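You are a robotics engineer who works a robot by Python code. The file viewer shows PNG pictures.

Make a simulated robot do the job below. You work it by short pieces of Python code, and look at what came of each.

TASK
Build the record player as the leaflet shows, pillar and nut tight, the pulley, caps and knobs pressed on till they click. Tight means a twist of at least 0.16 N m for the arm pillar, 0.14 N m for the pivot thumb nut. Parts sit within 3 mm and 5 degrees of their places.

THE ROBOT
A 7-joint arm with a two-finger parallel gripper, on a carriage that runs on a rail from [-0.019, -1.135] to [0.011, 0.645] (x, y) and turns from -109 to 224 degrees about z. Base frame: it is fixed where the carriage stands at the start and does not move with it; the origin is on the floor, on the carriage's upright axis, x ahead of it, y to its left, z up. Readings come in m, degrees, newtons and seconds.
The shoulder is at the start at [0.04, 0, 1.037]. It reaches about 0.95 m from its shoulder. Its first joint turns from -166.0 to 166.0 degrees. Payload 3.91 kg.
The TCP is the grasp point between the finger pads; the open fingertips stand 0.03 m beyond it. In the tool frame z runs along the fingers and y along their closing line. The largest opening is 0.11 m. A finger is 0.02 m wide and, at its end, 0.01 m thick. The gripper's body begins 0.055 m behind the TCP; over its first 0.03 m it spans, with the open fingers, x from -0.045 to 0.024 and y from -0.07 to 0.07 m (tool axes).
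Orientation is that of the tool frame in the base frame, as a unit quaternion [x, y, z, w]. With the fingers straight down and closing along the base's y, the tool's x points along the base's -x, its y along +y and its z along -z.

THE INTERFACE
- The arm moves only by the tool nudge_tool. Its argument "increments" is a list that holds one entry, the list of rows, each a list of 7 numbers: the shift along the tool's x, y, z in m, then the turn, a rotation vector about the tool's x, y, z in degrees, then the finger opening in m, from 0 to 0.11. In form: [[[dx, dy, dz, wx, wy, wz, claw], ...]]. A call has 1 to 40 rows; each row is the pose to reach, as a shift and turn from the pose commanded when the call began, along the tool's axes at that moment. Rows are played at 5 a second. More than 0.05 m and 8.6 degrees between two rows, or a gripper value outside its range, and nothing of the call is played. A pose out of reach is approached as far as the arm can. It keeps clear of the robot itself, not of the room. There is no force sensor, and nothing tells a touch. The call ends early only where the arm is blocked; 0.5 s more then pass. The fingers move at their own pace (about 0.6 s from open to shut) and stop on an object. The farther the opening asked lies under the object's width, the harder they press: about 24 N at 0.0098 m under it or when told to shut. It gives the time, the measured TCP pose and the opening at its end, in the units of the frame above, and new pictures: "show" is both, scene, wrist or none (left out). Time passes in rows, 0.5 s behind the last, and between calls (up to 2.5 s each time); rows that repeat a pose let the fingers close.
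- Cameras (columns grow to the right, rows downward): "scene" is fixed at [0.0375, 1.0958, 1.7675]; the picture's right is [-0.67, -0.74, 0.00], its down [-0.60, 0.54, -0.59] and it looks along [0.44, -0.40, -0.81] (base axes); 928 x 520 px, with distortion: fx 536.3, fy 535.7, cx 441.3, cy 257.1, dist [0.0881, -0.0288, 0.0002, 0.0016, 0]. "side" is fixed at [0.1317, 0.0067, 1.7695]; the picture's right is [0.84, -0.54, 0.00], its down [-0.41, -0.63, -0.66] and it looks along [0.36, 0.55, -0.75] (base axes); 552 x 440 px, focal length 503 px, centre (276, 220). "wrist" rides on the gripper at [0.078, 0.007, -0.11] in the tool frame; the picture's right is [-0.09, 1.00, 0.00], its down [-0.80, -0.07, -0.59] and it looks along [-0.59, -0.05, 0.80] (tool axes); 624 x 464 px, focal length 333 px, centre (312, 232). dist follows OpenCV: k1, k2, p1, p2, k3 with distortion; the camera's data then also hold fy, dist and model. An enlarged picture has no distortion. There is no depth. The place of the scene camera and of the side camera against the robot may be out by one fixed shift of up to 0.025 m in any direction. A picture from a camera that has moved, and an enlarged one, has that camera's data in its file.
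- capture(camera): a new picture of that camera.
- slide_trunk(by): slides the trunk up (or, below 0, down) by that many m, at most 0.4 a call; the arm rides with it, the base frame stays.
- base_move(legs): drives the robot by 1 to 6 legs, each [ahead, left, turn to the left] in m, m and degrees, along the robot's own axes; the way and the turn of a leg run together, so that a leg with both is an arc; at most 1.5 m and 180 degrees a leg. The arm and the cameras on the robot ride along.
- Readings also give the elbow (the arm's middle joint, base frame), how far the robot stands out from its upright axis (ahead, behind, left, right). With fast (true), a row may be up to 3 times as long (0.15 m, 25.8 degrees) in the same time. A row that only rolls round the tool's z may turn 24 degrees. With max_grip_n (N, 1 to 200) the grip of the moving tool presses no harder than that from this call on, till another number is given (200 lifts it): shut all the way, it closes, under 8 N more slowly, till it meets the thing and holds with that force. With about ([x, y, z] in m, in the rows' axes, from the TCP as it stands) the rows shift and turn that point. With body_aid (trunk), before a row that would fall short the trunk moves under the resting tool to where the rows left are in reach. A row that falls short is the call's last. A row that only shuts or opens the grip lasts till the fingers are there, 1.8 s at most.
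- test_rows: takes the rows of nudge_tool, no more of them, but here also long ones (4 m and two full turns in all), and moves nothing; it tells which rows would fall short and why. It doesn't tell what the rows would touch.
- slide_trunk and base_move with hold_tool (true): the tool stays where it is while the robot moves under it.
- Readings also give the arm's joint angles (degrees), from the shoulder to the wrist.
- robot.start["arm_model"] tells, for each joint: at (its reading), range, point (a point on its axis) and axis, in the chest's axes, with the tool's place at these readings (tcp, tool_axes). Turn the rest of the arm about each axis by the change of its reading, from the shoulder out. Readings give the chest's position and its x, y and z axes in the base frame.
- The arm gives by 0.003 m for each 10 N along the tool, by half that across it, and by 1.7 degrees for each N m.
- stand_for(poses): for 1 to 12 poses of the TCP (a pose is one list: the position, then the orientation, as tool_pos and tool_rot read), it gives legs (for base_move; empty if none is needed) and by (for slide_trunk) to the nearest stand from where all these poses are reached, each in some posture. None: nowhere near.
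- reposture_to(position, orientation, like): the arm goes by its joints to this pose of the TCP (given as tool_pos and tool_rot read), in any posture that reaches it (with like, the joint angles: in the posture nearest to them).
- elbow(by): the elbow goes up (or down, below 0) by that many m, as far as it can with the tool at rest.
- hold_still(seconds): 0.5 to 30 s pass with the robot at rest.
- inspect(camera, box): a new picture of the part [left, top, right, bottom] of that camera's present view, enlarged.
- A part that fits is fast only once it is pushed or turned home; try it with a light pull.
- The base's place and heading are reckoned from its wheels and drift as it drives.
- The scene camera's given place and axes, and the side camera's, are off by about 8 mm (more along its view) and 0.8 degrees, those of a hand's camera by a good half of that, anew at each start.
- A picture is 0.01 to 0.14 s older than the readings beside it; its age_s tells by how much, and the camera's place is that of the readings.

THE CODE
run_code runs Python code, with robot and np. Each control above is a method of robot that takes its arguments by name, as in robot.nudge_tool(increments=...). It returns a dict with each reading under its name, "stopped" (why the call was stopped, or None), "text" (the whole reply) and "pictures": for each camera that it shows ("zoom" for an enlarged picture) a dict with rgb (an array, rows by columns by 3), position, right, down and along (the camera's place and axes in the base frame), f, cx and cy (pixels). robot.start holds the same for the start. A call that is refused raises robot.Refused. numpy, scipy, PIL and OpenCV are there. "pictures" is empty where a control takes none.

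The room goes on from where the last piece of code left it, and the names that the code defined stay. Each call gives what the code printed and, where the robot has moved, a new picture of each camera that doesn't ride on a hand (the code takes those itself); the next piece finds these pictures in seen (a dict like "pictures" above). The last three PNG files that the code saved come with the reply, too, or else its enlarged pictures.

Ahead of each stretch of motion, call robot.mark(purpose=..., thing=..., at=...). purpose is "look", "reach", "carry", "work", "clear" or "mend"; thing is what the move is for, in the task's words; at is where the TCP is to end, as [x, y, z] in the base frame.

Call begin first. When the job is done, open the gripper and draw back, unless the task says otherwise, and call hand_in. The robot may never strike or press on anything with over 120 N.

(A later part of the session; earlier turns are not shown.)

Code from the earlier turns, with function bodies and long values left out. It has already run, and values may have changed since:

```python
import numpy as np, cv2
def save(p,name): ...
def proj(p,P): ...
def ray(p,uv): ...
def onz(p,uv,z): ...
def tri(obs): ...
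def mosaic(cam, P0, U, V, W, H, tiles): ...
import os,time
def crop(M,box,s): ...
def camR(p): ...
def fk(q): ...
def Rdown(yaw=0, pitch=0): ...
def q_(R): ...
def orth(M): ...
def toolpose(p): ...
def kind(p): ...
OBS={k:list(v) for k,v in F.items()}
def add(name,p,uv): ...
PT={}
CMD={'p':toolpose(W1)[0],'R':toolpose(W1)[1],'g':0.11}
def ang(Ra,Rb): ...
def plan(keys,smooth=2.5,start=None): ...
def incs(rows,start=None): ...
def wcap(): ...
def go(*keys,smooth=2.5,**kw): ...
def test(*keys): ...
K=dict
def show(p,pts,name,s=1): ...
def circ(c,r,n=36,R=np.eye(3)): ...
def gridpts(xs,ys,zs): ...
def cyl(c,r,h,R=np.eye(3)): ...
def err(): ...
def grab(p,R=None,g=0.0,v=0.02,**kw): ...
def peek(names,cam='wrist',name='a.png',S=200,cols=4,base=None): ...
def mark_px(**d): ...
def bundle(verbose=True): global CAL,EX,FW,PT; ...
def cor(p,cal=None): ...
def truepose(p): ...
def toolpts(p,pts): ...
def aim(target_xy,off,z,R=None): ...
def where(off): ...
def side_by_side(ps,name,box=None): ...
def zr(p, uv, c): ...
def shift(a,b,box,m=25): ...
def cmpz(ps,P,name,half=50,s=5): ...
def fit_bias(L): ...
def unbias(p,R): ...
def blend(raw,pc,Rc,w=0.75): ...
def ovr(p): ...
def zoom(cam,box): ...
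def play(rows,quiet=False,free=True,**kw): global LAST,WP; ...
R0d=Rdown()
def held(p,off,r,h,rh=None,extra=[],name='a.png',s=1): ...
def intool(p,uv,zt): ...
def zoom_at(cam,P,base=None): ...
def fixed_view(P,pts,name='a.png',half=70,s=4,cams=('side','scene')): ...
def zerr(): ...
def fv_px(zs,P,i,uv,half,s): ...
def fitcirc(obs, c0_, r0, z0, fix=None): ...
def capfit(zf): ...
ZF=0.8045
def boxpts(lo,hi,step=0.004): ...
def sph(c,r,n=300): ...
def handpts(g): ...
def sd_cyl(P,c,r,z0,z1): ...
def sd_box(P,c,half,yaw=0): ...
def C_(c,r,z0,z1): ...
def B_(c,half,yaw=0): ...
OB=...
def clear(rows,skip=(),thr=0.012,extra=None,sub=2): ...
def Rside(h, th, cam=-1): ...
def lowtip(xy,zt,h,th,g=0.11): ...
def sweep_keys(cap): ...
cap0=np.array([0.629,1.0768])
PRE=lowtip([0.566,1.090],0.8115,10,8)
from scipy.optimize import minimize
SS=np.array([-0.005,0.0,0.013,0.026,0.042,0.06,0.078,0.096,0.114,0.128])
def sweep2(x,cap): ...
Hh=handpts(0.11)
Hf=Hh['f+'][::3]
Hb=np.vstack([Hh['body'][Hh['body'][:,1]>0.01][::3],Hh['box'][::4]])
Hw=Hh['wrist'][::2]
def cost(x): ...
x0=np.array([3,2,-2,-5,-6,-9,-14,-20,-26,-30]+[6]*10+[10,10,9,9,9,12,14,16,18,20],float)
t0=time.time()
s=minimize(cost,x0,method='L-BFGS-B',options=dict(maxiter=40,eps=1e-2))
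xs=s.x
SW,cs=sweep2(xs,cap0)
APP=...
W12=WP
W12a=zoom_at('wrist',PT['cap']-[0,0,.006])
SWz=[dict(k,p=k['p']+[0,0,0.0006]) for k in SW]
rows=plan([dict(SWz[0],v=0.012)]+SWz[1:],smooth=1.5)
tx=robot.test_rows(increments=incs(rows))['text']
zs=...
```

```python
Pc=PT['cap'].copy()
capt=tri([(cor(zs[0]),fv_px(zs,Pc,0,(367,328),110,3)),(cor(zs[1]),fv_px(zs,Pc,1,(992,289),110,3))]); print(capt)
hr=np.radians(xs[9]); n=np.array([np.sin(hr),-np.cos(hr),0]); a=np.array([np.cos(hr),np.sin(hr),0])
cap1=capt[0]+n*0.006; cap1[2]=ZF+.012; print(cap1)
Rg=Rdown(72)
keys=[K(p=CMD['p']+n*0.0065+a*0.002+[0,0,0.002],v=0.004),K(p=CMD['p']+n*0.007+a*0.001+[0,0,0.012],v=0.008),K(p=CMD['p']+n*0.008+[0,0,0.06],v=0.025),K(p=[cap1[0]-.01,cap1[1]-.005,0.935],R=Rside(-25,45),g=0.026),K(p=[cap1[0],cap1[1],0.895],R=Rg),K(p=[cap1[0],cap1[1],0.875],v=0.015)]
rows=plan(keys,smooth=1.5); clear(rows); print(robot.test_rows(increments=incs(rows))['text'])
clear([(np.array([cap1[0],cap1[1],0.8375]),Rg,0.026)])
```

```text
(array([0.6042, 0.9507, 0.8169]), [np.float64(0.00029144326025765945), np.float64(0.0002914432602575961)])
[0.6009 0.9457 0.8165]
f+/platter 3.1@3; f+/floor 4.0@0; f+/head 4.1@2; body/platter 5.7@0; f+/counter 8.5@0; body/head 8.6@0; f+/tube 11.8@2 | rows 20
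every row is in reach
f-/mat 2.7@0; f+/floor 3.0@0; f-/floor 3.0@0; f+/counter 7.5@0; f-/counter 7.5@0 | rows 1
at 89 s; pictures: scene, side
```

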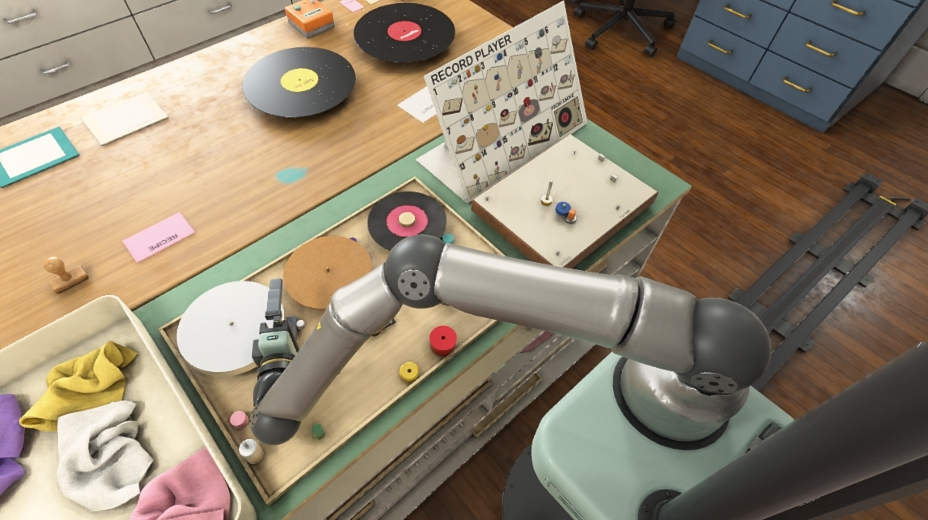

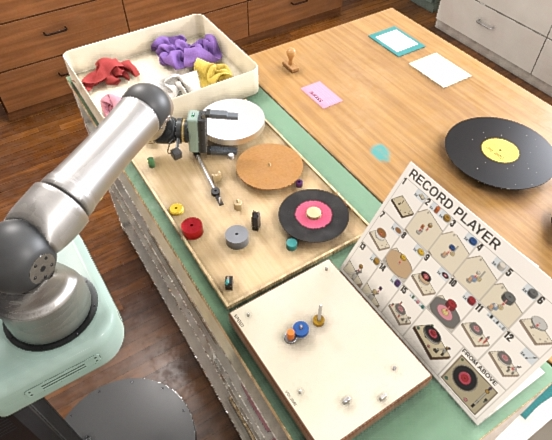

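```python
Rg=Rdown(92)
keys[3]['R']=Rside(-15,45); keys[4]['R']=Rg
robot.mark(purpose='reach',thing='white idler cap',at=[float(cap1[0]),float(cap1[1]),0.8375])
rows=plan(keys,smooth=1.5); play(rows)
PT['cap']=cap1.copy(); W14=WP; W14a=zoom('wrist',[240,100,390,212])
show(W14a,[(cyl(cap1,.0075,.012),(0,0,255))],'a.png')
```

```text
t 93.8 cmd [0.6009 0.9457 0.875 ] cam-cmd [-1.8  1.2 -0.1] deg [0.01 0.39 0.03] read-cmd [-1.9  1.  -0.3] gap 0.0256 q [ -1  77  62  72 -67  69 -27]
at 94 s; pictures: scene, side, a.png
```

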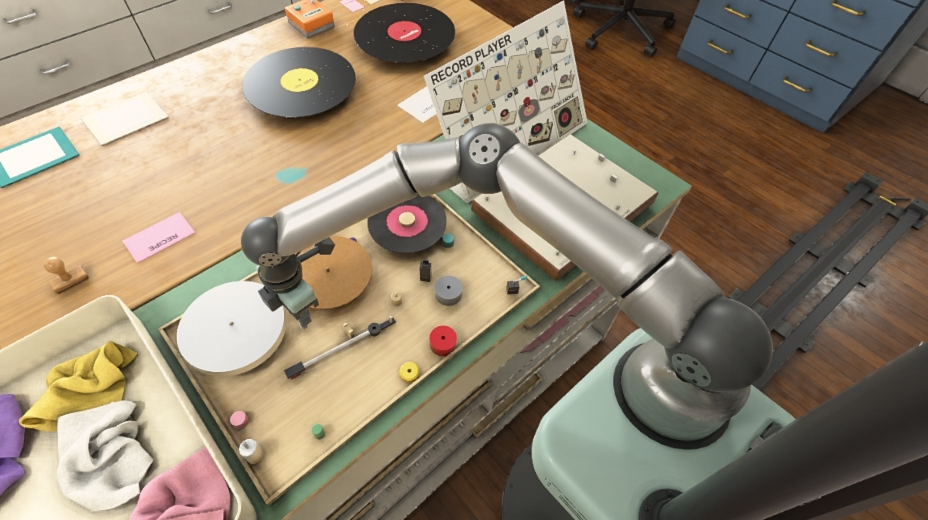

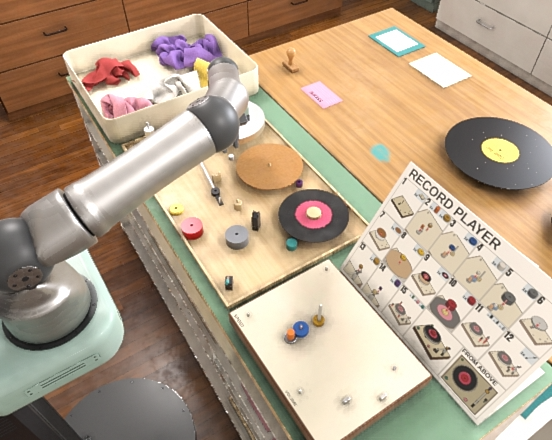

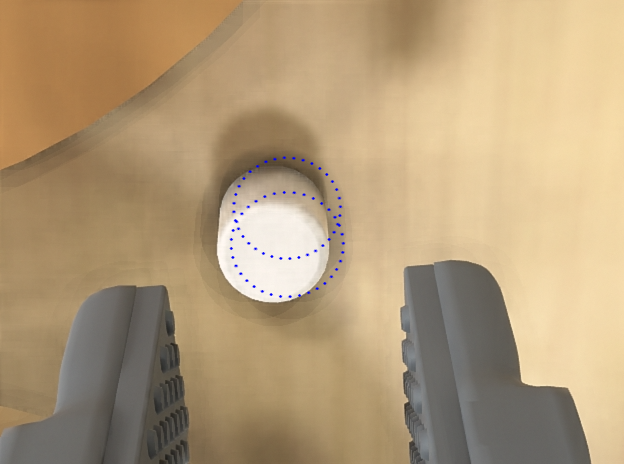

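```python
b=onz(cor(W14a),(273,252),0.8165); p=aim(b,[0,0,0.0585],0.8375); print(b,p)
grab([p[0],p[1],0.838],v=0.016)
ix,iy=PT['idler_tip'][:2]
robot.mark(purpose='carry',thing='white idler cap',at=[ix,iy,0.90])
go(K(p=[p[0],p[1],0.90],v=0.025),K(p=[0.56,0.85,0.955],R=Rdown(75)),K(p=[ix,iy+0.04,0.955],R=Rdown(0)),K(p=[ix,iy,0.932],v=0.02))
W15=WP; W15a=zoom('wrist',[245,110,375,207])
held(W15a,[0,0,0.0205],0.0075,0.012,s=1.3)
peek(['idler_tip','speed_pin','vol_pin','tab_rest','pulley_top'],name='b.png')
c=where([0,0,0.0205]); Pc=c-[0,0,.015]; zs=fixed_view(Pc,[(cyl(c,.0075,.012),(0,0,255)),(PT['idler_tip'],(255,0,0))],'c.png',half=70,s=3)
```

```text
[0.6028 0.9466 0.8165] [0.6034 0.9462 0.8375]
t 95.5 cmd [0.6034 0.9462 0.838 ] cam-cmd [-0.2 -0.5 -1.5] deg [0.02 0.36 0.  ] read-cmd [-0.3 -0.   0.3] gap 0.0142 q [ -2  80  60  70 -69  67 -28]
t 100.1 cmd [0.4398 0.3808 0.932 ] cam-cmd [ 1.2 -2.   2.2] deg [-0.16  0.32 -0.09] read-cmd [ 0.1 -1.5  2.9] gap 0.0142 q [ 74  49  56 116 -56  49  15]
at 100 s; pictures: scene, side, a.png, b.png, c.png
```

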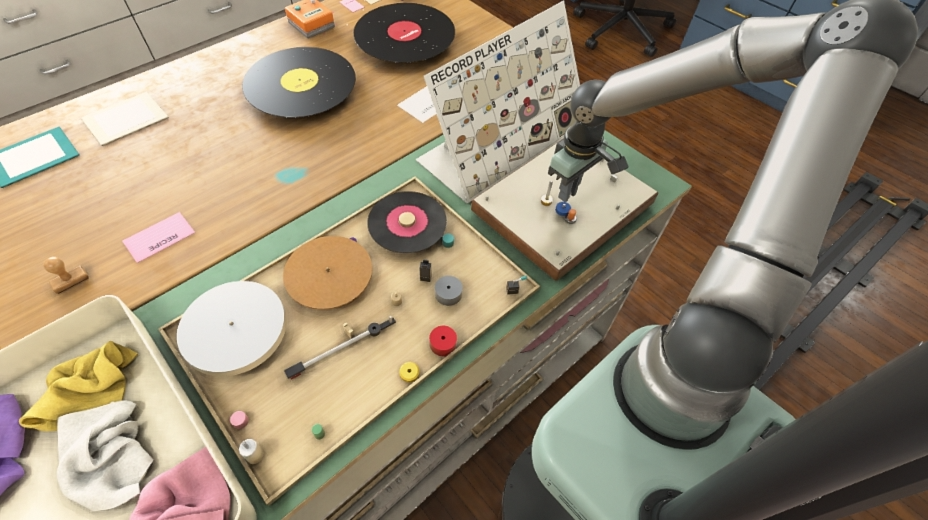

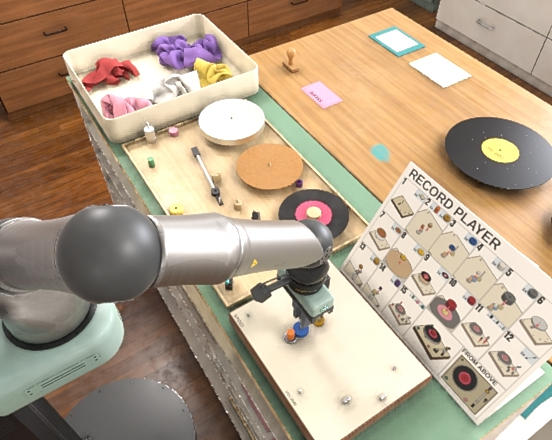

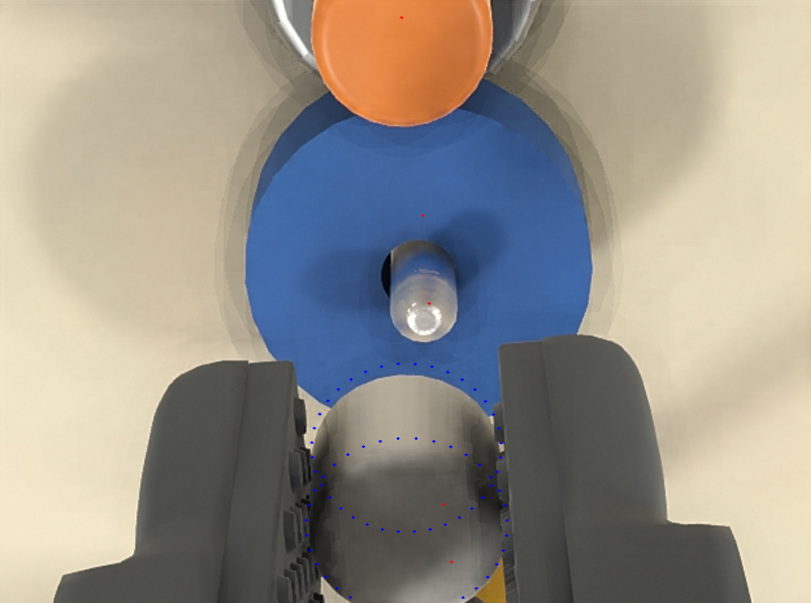

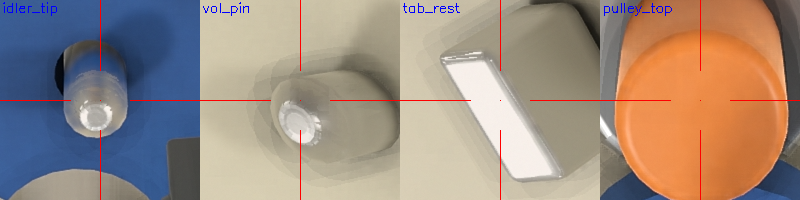

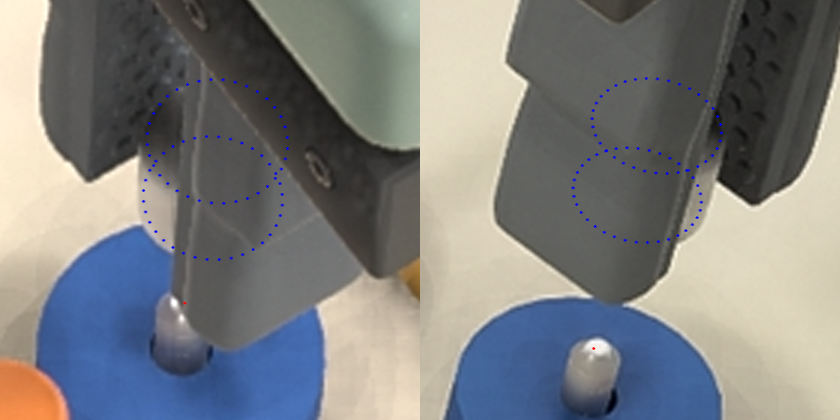

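```python
mark_px(idler_tip=(96,118),vol_pin=(299,123),tab_rest=(500,118),pulley_top=(700,116))
SIG=[.0007,.0012]
bundle(['idler_tip','pulley_top'])
off=[-0.0005,0,0.0325]
print('true-cmd',(truepose(W15)[0]-CMD['p'])*1000, where(off))
c=where([-0.0005,0,0.0205]); zs=fixed_view(Pc,[(cyl(c,.0075,.012),(0,0,255)),(PT['idler_tip'],(255,0,0))],'c.png',half=70,s=3)
```

```text
wrist cal [-0.0007  0.0016 -0.0038 -0.0109  0.0092 -0.0007] cost 30.9 finger 4.6 max pic corr [0.8 1.1 0.6 0.6 0.7 0.9]
idler_tip [0.4401 0.3806 0.8769] sd [0.6 0.4 0.9] maxres 1.2 6
pulley_top [0.4151 0.3805 0.8762] sd [0.6 0.4 1. ] maxres 1.5 4
true-cmd [ 0.1484 -1.718   1.6578] [0.4403 0.379  0.9012]
at 100 s; pictures: c.png
```

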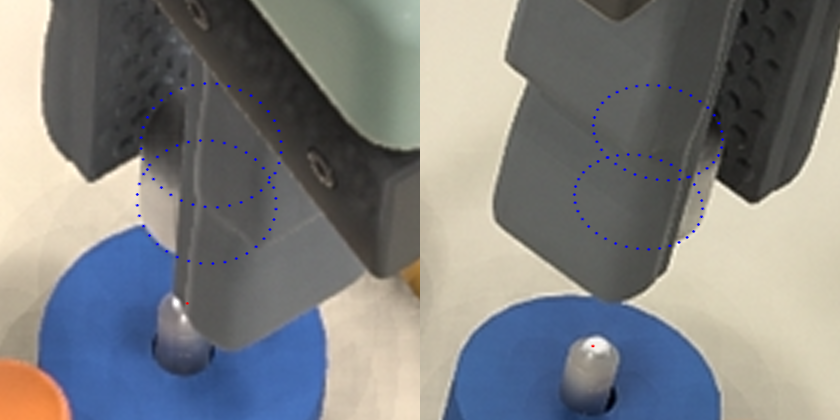

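```python
p=CMD['p']+[-0.0002,0.0014,0]
go(K(p=p-[0,0,0.021],v=0.012),K(p=p-[0,0,0.0335],v=0.004),smooth=1.5,free=False)
Wt=zoom('wrist',[245,110,375,207]); save(Wt,'a.png')
```

```text
t 101.7 cmd [0.4396 0.3822 0.8985] cam-cmd [ 0.6 -0.3  3.1] deg [-0.27  0.22 -0.09] read-cmd [ 0.2 -0.7  4.5] gap 0.0142 q [ 72  52  52 116 -61  46  18]
at 102 s; pictures: scene, side, a.png
```

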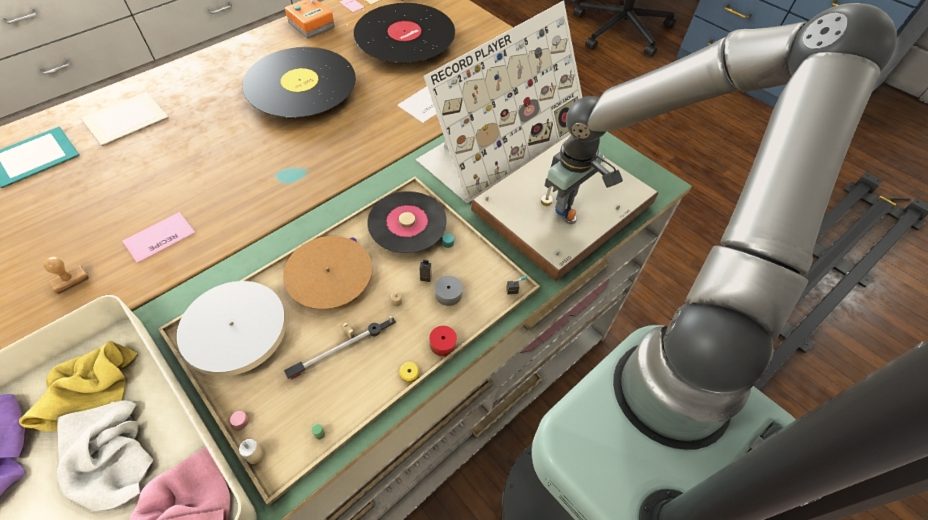

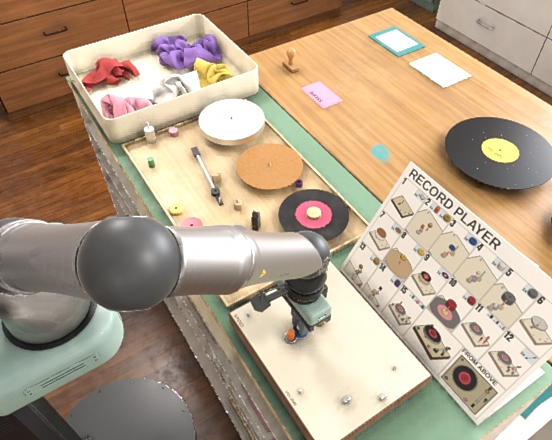

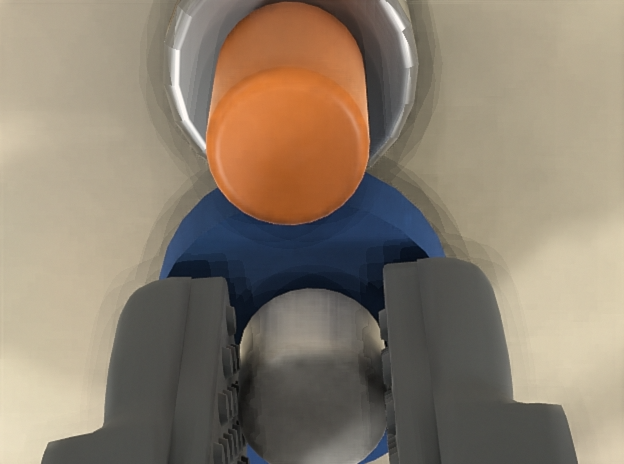

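```python
def top_press(xy,ztop,gopen,depth=0.0135,bias=0.0015):
    zc=ztop+0.031-bias
    go(K(g=gopen,hold=1.2),K(p=[xy[0],xy[1],zc+0.0075],v=0.012),K(g=0.0,hold=1.5),K(p=[xy[0],xy[1],zc-depth],v=0.005),K(hold=0.7),smooth=1,free=False,max_grip_n=200)
    return zc
def pull_check(xy,zc,gopen,dz=0.008,box=[245,110,375,207]):
    go(K(p=[xy[0],xy[1],zc+0.004],v=0.01),K(g=gopen,hold=1.3),K(p=[xy[0],xy[1],zc-dz],v=0.01),smooth=1,quiet=True)
    play([(CMD['p'],CMD['R'],0.0)],max_grip_n=2.5); a=zoom('wrist',box)
    go(K(p=CMD['p']+[0,0,0.005],v=0.0025),smooth=1); b=zoom('wrist',box)
    return a,b
robot.mark(purpose='work',thing='white idler cap',at=[ix,iy,0.91])
xy=CMD['p'][:2].copy(); Pc=np.array([ix,iy,0.872])
zc=top_press(xy,0.8795,0.022)
Sa=zoom_at('scene',Pc); Da=zoom_at('side',Pc)
a,b=pull_check(xy,zc,0.019)
side_by_side([a,b],'a.png',[130,130,490,464]); cmpz([Da,zoom_at('side',Pc),Sa,zoom_at('scene',Pc)],Pc,'b.png',s=3)
```

```text
t 104.5 cmd [0.4396 0.3822 0.8955] cam-cmd [ 0.   0.3 16.5] deg [-0.53  0.16 -0.08] read-cmd [ 1.2  0.4 18.1] gap 0.0 q [ 72  51  54 116 -60  47  17]
t 107.5 cmd [0.4396 0.3822 0.901 ] cam-cmd [ 0.7 -1.9  0.8] deg [-0.24  0.07 -0.12] read-cmd [-0.4 -0.7  1.8] gap 0.015 q [ 72  51  52 116 -60  46  18]
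t 108.5 cmd [0.4396 0.3822 0.906 ] cam-cmd [-0.5 -0.4 -0.5] deg [-0.22  0.12 -0.06] read-cmd [-0.9 -1.3 -0.2] gap 0.0151 q [ 72  50  53 116 -60  46  17]
at 109 s; pictures: scene, side, a.png, b.png
```

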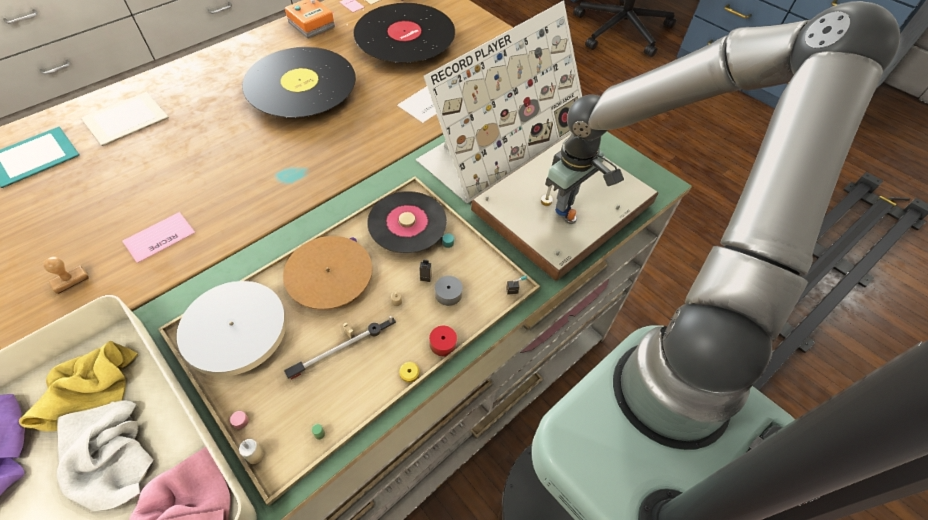

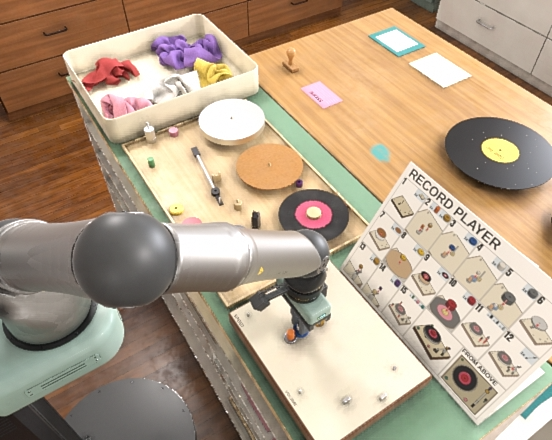

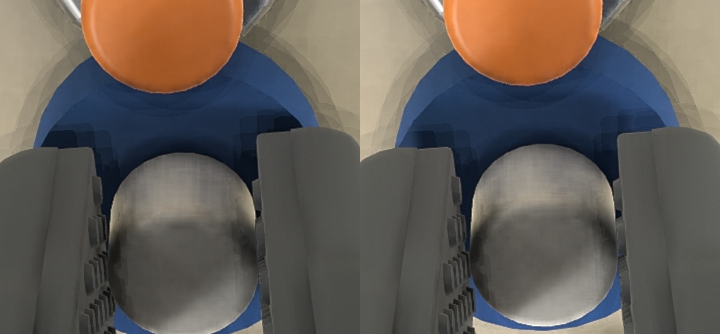

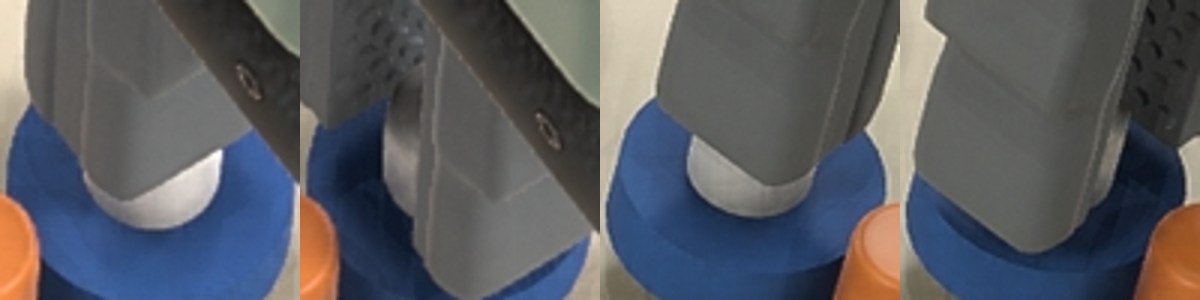

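```python
gx,gy=PT['gray'][:2]; sx,sy=PT['spindle_tip'][:2]
robot.mark(purpose='clear',thing='white idler cap',at=[0.44,0.382,0.945])
go(K(g=0.03,hold=1),K(p=CMD['p']+[0,0,0.025],v=0.03),smooth=1.2,max_grip_n=200,quiet=True)
robot.mark(purpose='reach',thing='grey platter hub',at=[gx,gy,0.842])
rows=plan([K(p=[0.44,0.42,0.955],g=0.074),K(p=[gx,gy-0.04,0.92]),K(p=[gx,gy,0.89]),K(p=[gx,gy,0.842],v=0.018)]); clear(rows[2:],skip=['gray'])
play(rows+[(rows[-1][0],R0d,0.0)])
robot.mark(purpose='carry',thing='grey platter hub',at=[sx,sy,0.895])
go(K(p=[gx,gy,0.90],v=0.03),K(p=[gx,gy-0.07,0.975]),K(p=[sx,sy+0.04,0.985]),K(p=[sx,sy,0.972],v=0.025))
W16=WP; W16a=zoom('wrist',[210,80,410,229])
held(W16a,[0,0,0.0115],0.028,0.026,0.0037,s=1.3)
peek(['pulley_top','stud','lamp_pin','tab_rest'],name='b.png')
c=where([0,0,0.0115]); Pc=c-[0,0,.02]; zs=fixed_view(Pc,[(cyl(c,.028,.026),(0,0,255)),(circ(c,.0037,12),(0,0,255)),(PT['spindle_tip'],(255,0,0))],'c.png',half=150,s=2)
```

```text
f+/floor 7.5@10; f-/floor 7.5@10 | rows 11
t 113.7 cmd [0.4687 0.6847 0.842 ] cam-cmd [-0.5  0.8 -0.3] deg [-0.22  0.09 -0.13] read-cmd [-1.6  0.3  1.3] gap 0.0547 q [ 28  54  45 121 -70  38  68]
t 117.0 cmd [0.4847 0.3803 0.972 ] cam-cmd [-0.2  1.3 -0.6] deg [-0.14  0.04 -0.02] read-cmd [-2.2  0.2 -0. ] gap 0.0547 q [ 72  49  60 108 -53  56  13]
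at 117 s; pictures: scene, side, a.png, b.png, c.png
```

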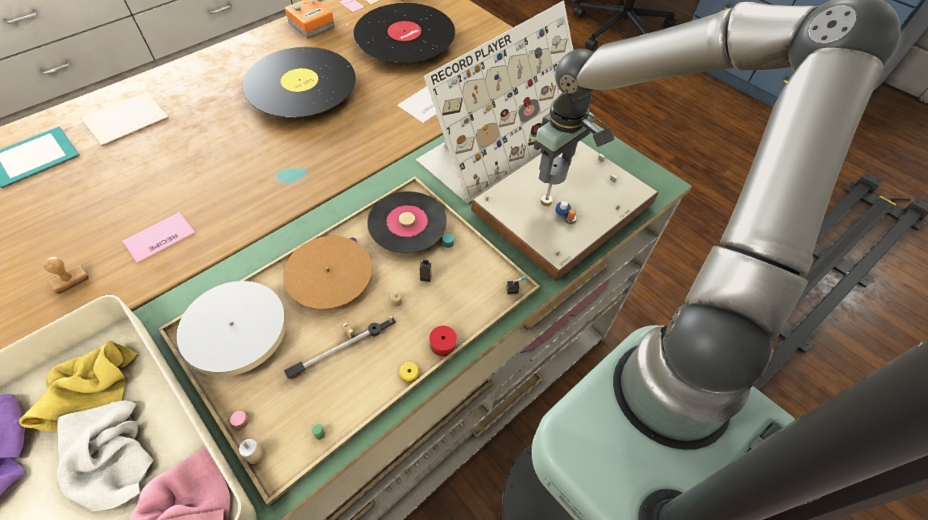

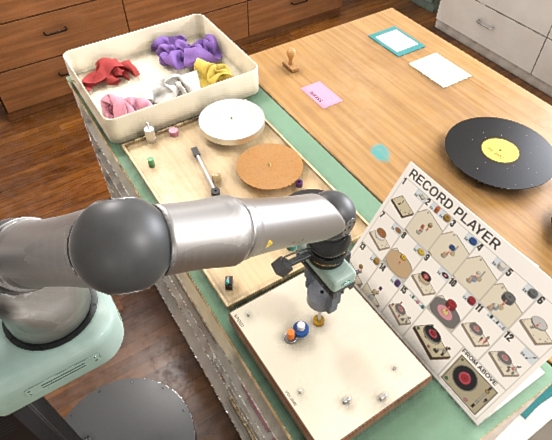

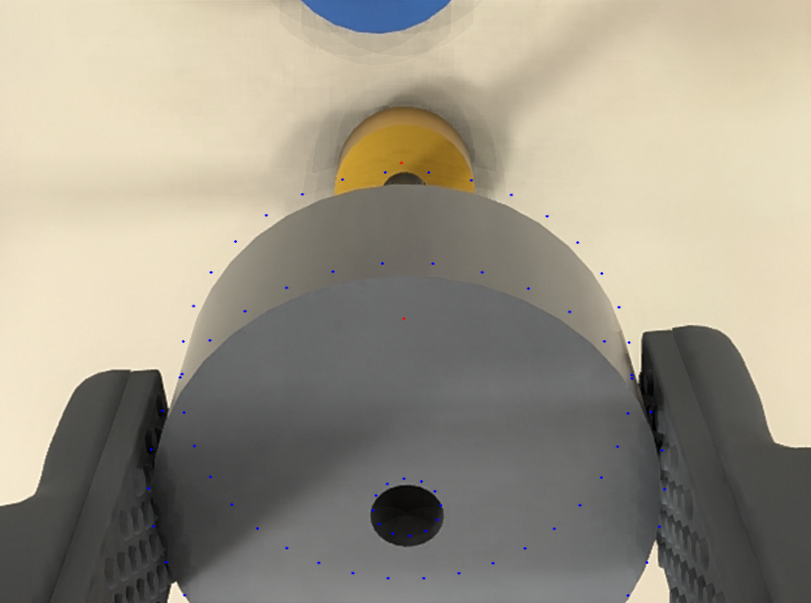

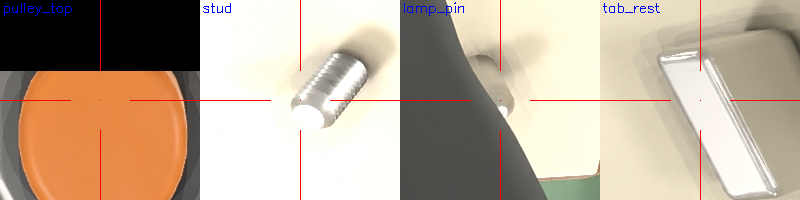

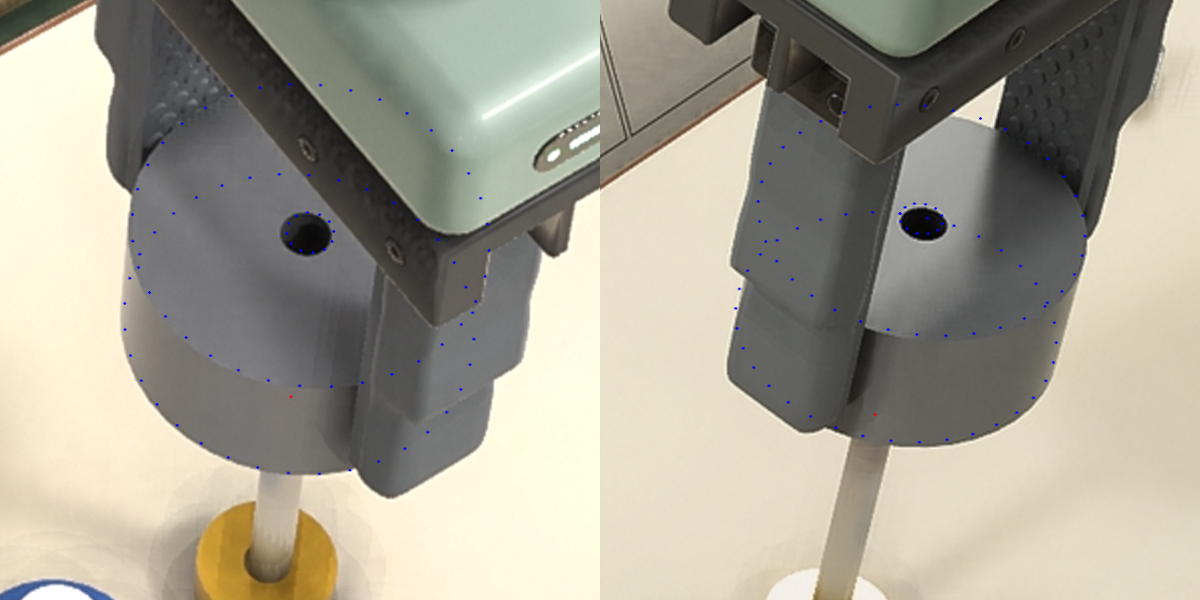

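```python
mark_px(pulley_top=(103,127),stud=(309,117),tab_rest=(714,128))
add('h_gray',zs[0],fv_px(zs,Pc,0,(306,234),150,2)); add('h_gray',zs[1],fv_px(zs,Pc,1,(923,223),150,2)); add('h_gray',W16a,(407/1.3,515/1.3))
print('fixed only',tri([(cor(p),uv) for p,uv in OBS['h_gray'][:2]]), 'spindle by fixed',tri([(cor(p),uv) for p,uv in OBS['spindle_tip'][:2]])[0])
bundle(['h_gray','spindle_tip'])
t,R=truepose(W16); print((t-CMD['p'])*1000, R.T@(PT['h_gray']-t))
d=PT['spindle_tip']-PT['h_gray']; print(d)
if np.linalg.norm(d[:2])<0.004:
    p=CMD['p']+[d[0],d[1],0]; zb=PT['h_gray'][2]-0.026
    go(K(p=p-[0,0,zb-0.9145],v=0.012),K(p=p-[0,0,zb-0.904],v=0.004),smooth=1.5)
    if zerr()<0.0035:
        go(K(p=p-[0,0,zb-0.872],v=0.012),K(p=p-[0,0,zb-0.8575],v=0.006),smooth=1.5,free=False)
    save(zoom('wrist',[210,40,410,189]),'a.png')
```

```text
fixed only (array([0.484 , 0.3808, 0.9599]), [np.float64(0.0001220663217483376), np.float64(0.00012206632174833881)]) spindle by fixed [0.4848 0.3803 0.9116]
wrist cal [-0.0007  0.0016 -0.0038 -0.0107  0.0092 -0.001 ] cost 35.6 finger 4.6 max pic corr [0.8 1.3 0.9 1.1 0.9 1.3]
spindle_tip [0.485  0.3803 0.9117] sd [0.6 0.4 0.9] maxres 0.4 4
h_gray [0.4842 0.3806 0.9599] sd [0.6 0.4 0.9] maxres 0.9 3
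[-1.7626  0.2396 -0.3289] [-0.0013  0.0001  0.0118]
[ 0.0008 -0.0003 -0.0482]
t 118.4 cmd [0.4855 0.38   0.9421] cam-cmd [-1.7 -0.2  0.2] deg [-0.07  0.49  0.  ] read-cmd [-0.3  0.5  1.8] gap 0.0547 q [ 70  52  57 108 -55  54  14]
t 120.0 cmd [0.4855 0.38   0.8956] cam-cmd [-0.7  0.1  1.2] deg [-0.02  0.15 -0.06] read-cmd [-0.3  0.5  0.9] gap 0.0547 q [ 67  56  52 108 -60  50  17]
at 120 s; pictures: scene, side, a.png
```

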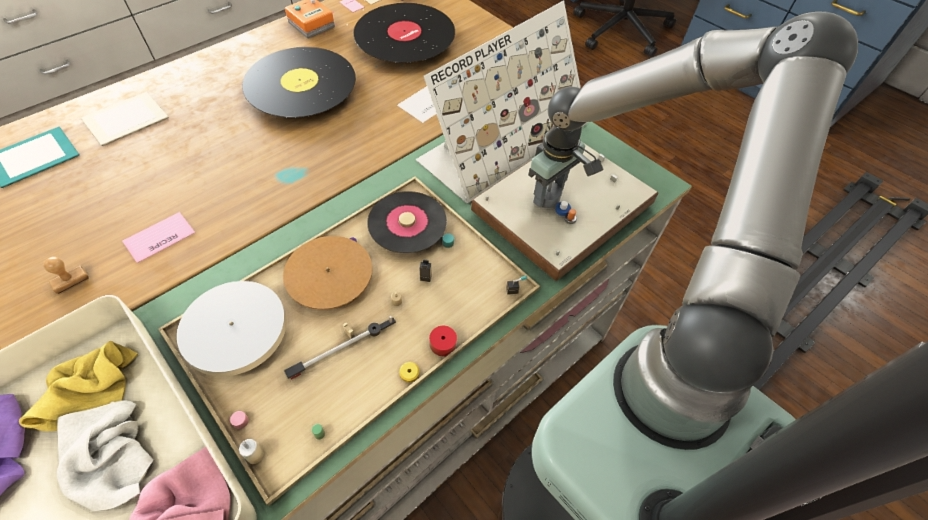

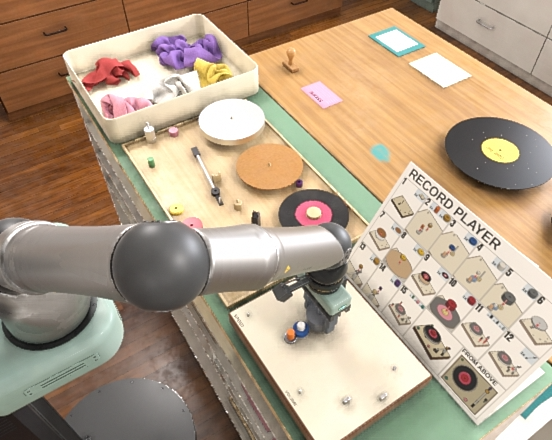

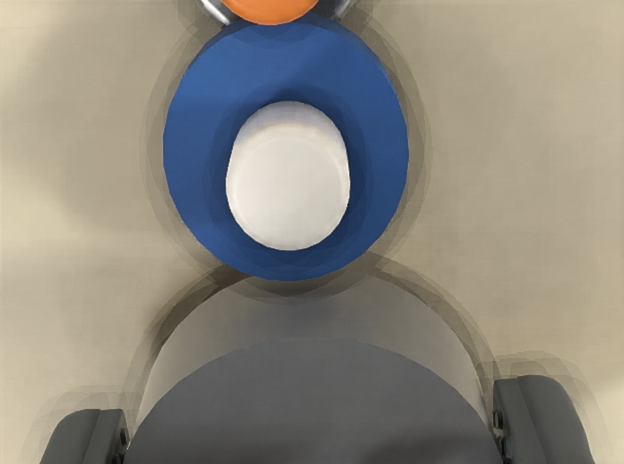

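```python
del OB['gray']
OB['gears']=C_([0.415,0.3805],.013,.8,.8555); OB['pulley']=C_([0.415,0.3805],.0075,.8,.8765); OB['idler']=C_([0.44,0.3805],.016,.8,.879); OB['hub2']=C_(PT['spindle_tip'],.028,.8,.8835)
for k in ('speed_pin','lamp_pin','vol_pin','stud'): OB[k]=C_(PT[k],.003,.8,.8595)
def pinch(c,Rr,zmid,h,th,d,cam,g):
    # pinch at the rim of a disc (centre c, radius Rr), fingertips d in from the rim, rim mid-height zmid
    R=Rside(h,th,cam); hr=np.radians(h); rim=np.array([c[0]-Rr*np.cos(hr),c[1]-Rr*np.sin(hr),zmid])
    return K(p=rim+R[:,2]*(d-0.03),R=R,g=g)
def minclear(k,skip=(),parts=None):
    b=(9,'')
    for hn,Hp in handpts(k['g']).items():
        if parts and hn not in parts: continue
        W=k['p']+Hp@k['R'].T
        for on,fn in OB.items():
            if on in skip: continue
            d=fn(W).min()
            if d<b[0]: b=(d,hn+'/'+on)
    return f'{b[0]*1000:.0f} {b[1]}'
BP=('body','box','wrist','cam')
for cam in (-1,1):
    print('pick cam',cam,[(h,minclear(pinch(PT['platter'],.095,.8435,h,19,.022,cam,.036),parts=BP),minclear(pinch(PT['platter'],.095,.8565,h,7.5,.022,cam,.036),parts=BP)) for h in (-15,-8,0,30,38,46,55)])
    print('place cam',cam,[(h,minclear(pinch(PT['spindle_tip'],.095,.8795,h,1,.022,cam,.036),parts=BP)) for h in (-100,-92,-85,-78,-70,-62,-55)])
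```

```text
pick cam -1 [(-15, '-2 wrist/pillarstud', '-6 wrist/pillar'), (-8, '9 body/floor', '8 body/floor'), (0, '9 body/floor', '8 body/floor'), (30, '-4 body/tube', '-4 body/tube'), (38, '-4 body/tube', '-3 body/tube'), (46, '-4 body/cradle', '-3 body/cradle'), (55, '-4 body/cradle', '-4 body/cradle')]
place cam -1 [(-100, '-11 wrist/rest'), (-92, '-9 wrist/rest'), (-85, '0 cam/lever'), (-78, '6 cam/lever'), (-70, '-0 wrist/lever'), (-62, '-4 wrist/lever'), (-55, '-3 wrist/lever')]
pick cam 1 [(-15, '-20 cam/basket', '-29 cam/basket'), (-8, '-9 cam/basket', '-15 cam/basket'), (0, '-0 cam/pillarstud', '-1 cam/pillarstud'), (30, '-4 body/tube', '-4 body/tube'), (38, '-4 body/tube', '-3 body/tube'), (46, '-4 body/cradle', '-3 body/cradle'), (55, '-4 body/cradle', '-4 body/cradle')]
place cam 1 [(-100, '-8 wrist/rest'), (-92, '-12 wrist/rest'), (-85, '14 wrist/rest'), (-78, '17 body/rimR'), (-70, '-0 wrist/lever'), (-62, '-4 wrist/lever'), (-55, '-3 wrist/lever')]
at 120 s; pictures: none, as the robot has not moved
```

```python
PLC=PT['platter'].copy(); SPC=PT['spindle_tip'].copy()
G0=pinch(PLC,.095,.8440,-5,19,.022,-1,.037); G0pre=dict(G0,p=G0['p']-G0['R'][:,2]*0.036)
G1=pinch(PLC,.095,.8565,-5,7.5,.022,-1,.037)
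APP=[K(g=0.07,hold=1),K(p=CMD['p']+[0,0,0.065],v=0.035),K(p=[0.47,0.55,0.98],R=Rdown(25),g=0.037),K(p=[0.54,0.97,0.95],R=Rside(12,42)),K(p=G0pre['p']+[-0.005,-0.004,0.03],R=Rside(-2,22),v=0.03),dict(G0pre,v=0.014)]
CAR=[pinch(PLC,.095,.90,-5,3,.022,-1,0),pinch([0.63,0.90],.095,.945,-20,2,.022,-1,0),pinch([0.54,0.58],.095,.945,-60,2,.022,-1,0),pinch(SPC,.095,.945,-78,2,.022,-1,0),pinch(SPC,.095,.8795,-78,2,.022,-1,0)]
clear(plan(APP)[3:]); clear(plan([G0],start=G0pre)); clear(plan(CAR,start=G1),skip=['platter'])
test(*APP,G0,G1,*CAR)
```

```text
body/green 11.0@24 | rows 25
f-/platter 3.4@3; f+/floor 4.9@3; f+/platter 5.6@3; f+/counter 9.4@3; body/floor 9.9@3 | rows 4
cam/lever 7.8@19 | rows 20
40 every row is in reach
at 120 s; pictures: scene, side
```

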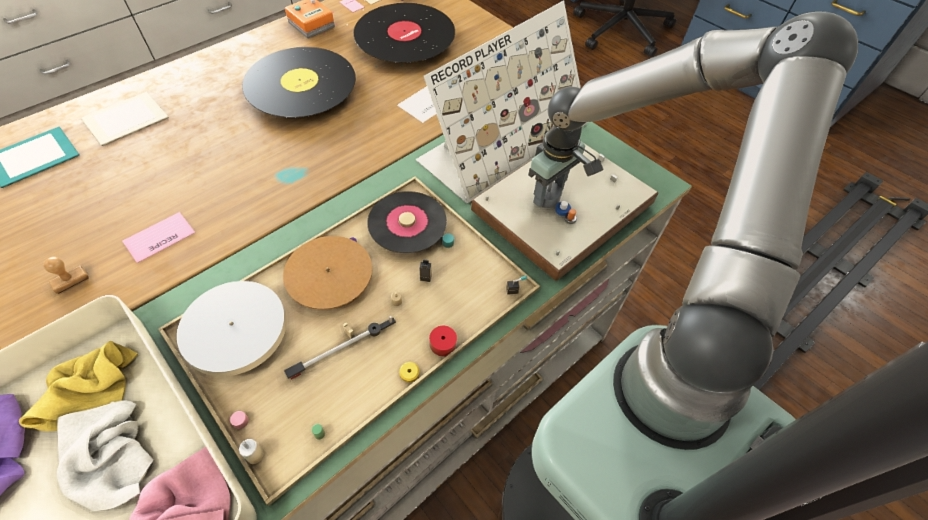

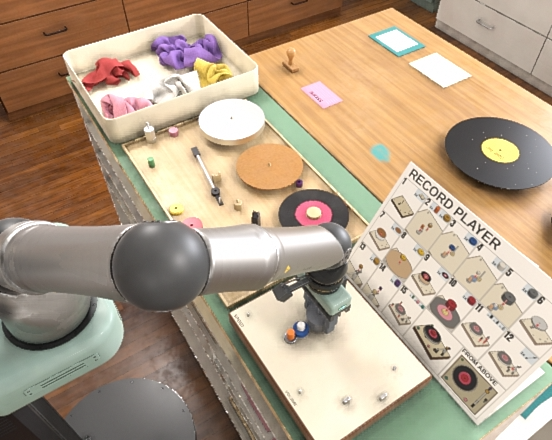

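```python
robot.mark(purpose='clear',thing='grey platter hub',at=[0.485,0.38,0.96])
go(K(g=0.07,hold=1.2),K(p=CMD['p']+[0,0,0.04],v=0.03),smooth=1.2,quiet=True)
robot.mark(purpose='reach',thing='platter',at=[float(x) for x in G0['p']])
APP[1]['p']=CMD['p']+[0,0.005,0.025]
go(*APP[1:])
W17=WP; W17a=zoom('wrist',[230,60,440,216])
show(W17a,[(circ([*PLC[:2],.8304],.0952,360),(0,255,0)),(circ([*PLC[:2],.8508],.0952,360),(255,0,0))],'a.png')
Pc=np.array([*SPC[:2],0.875]); zs=fixed_view(Pc,[(cyl([*SPC[:2],0.8835],.028,.026),(0,0,255))],'b.png',half=150,s=2)
```

```text
t 127.0 cmd [0.532  1.0629 0.8583] cam-cmd [ 0.1 -1.1 -2.9] deg [-0.26  0.2   0.08] read-cmd [ 0.9 -1.1 -1.4] gap 0.037 q [ -30   77   40   89 -133   88   50]
at 127 s; pictures: scene, side, a.png, b.png
```

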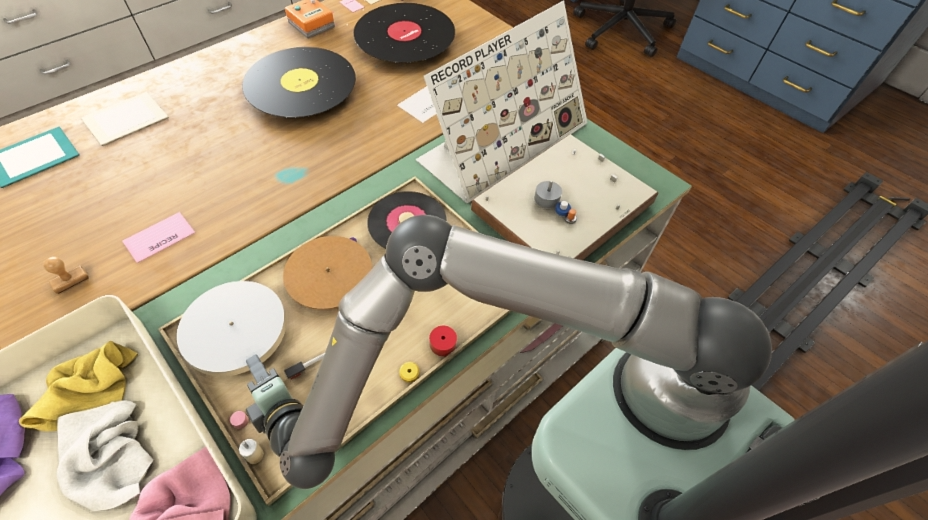

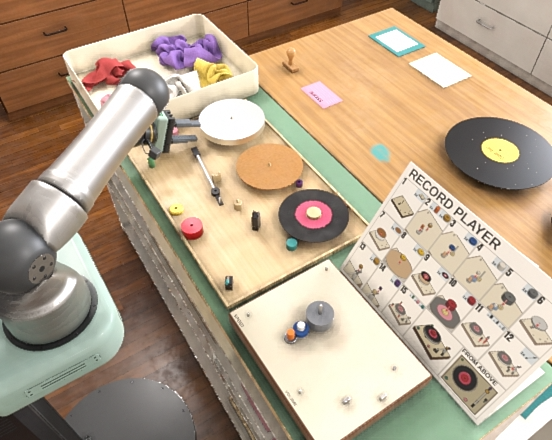

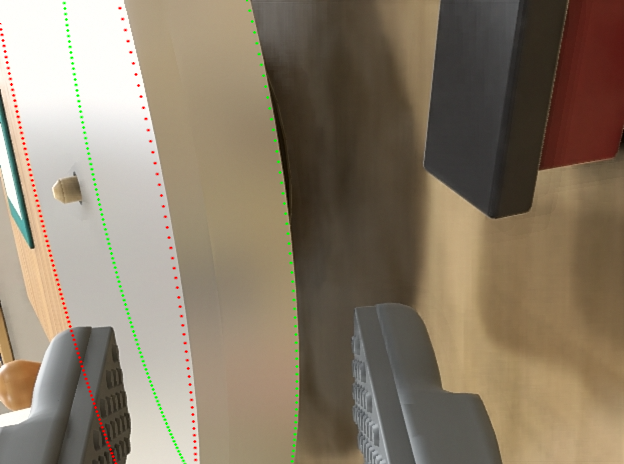

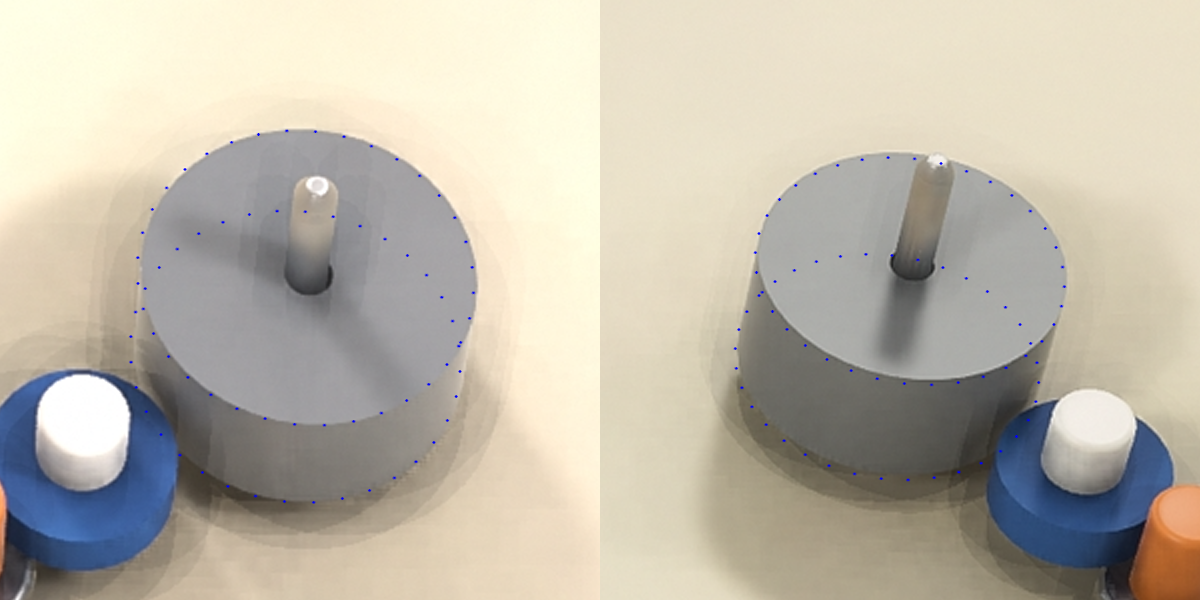

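```python
dz=np.array([0,0.0005,0.0022])
G0c=dict(G0,p=G0['p']+dz); G1c=dict(G1,p=G1['p']+dz+[0.0005,0,0])
rows=plan([dict(G0c,v=0.011),dict(G1c,v=0.004,w=2.5)],smooth=1.2)
p_,R_,_g=rows[-1]
rows[-2]=(rows[-2][0],rows[-2][1],0.033); rows[-1]=(p_,R_,0.029)
rows+=[(p_,R_,0.025),(p_,R_,0.021),(p_,R_,0.0)]
play(rows)
W18=WP; W18a=zoom('wrist',[200,40,440,270]); save(W18a,'a.png')
save(zoom('side',[140,85,280,197]),'b.png')
```

```text
t 130.0 cmd [0.5661 1.0605 0.8597] cam-cmd [-1.  -0.8 -0.5] deg [-0.06  0.    0.14] read-cmd [-1.6 -0.  -2.9] gap 0.0198 q [ -33   81   34   82 -140   92   53]
at 130 s; pictures: scene, side, a.png, b.png
```

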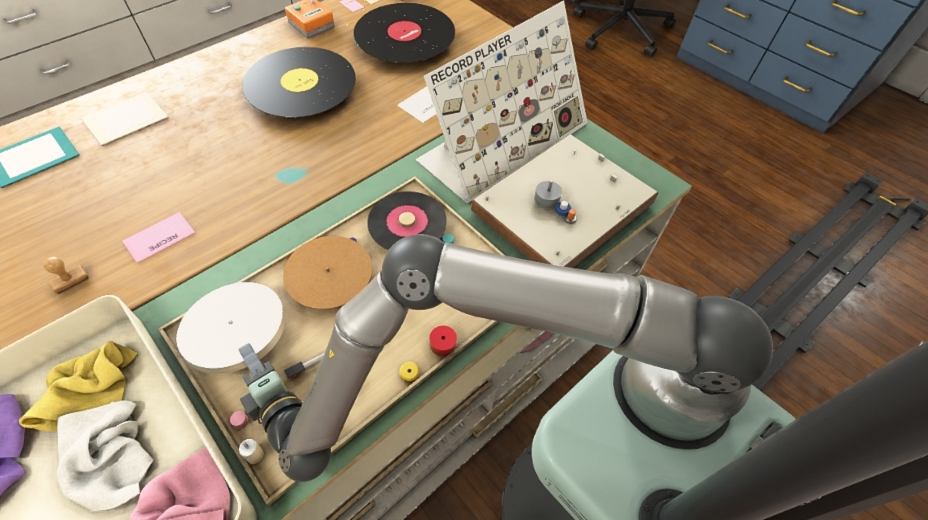

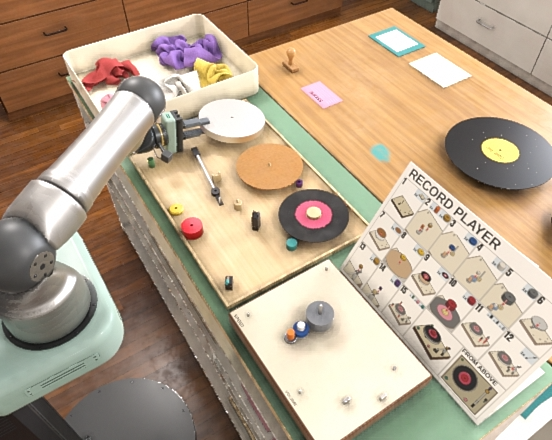

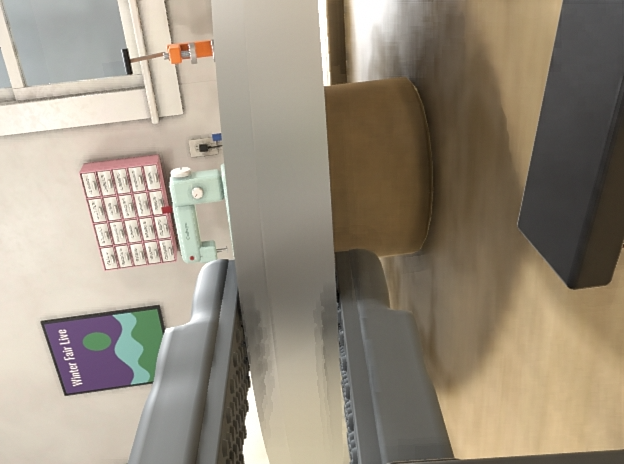

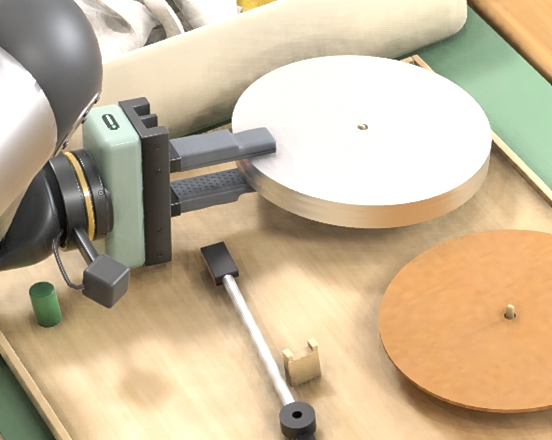

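```python
robot.mark(purpose='carry',thing='platter',at=[float(x) for x in CAR[-1]['p']])
HOLE=np.array([0,-0.010,0.103])
def disc_pose(c,h,th,hole=None):
    R=Rside(h,th); return K(p=np.array(c)-R@(HOLE if hole is None else hole),R=R)
h0=CMD['p']+CMD['R']@HOLE; print(h0)
go(dict(disc_pose(h0+[0,0,.012],-5,5),v=0.005),dict(disc_pose(h0+[0,0,.05],-5,2),v=0.012),smooth=1.5)
W19a=zoom('wrist',[200,40,440,270]); side_by_side([W18a,W19a],'a.png',[100,0,480,464])
```

```text
[0.6691 1.0515 0.8562]
t 131.7 cmd [0.5662 1.0605 0.8998] cam-cmd [ 0.1  1.  -2.5] deg [0.02 0.2  0.05] read-cmd [-0.2  0.2 -1.3] gap 0.0199 q [ -35   76   30   84 -138   94   55]
at 132 s; pictures: scene, side, a.png
```

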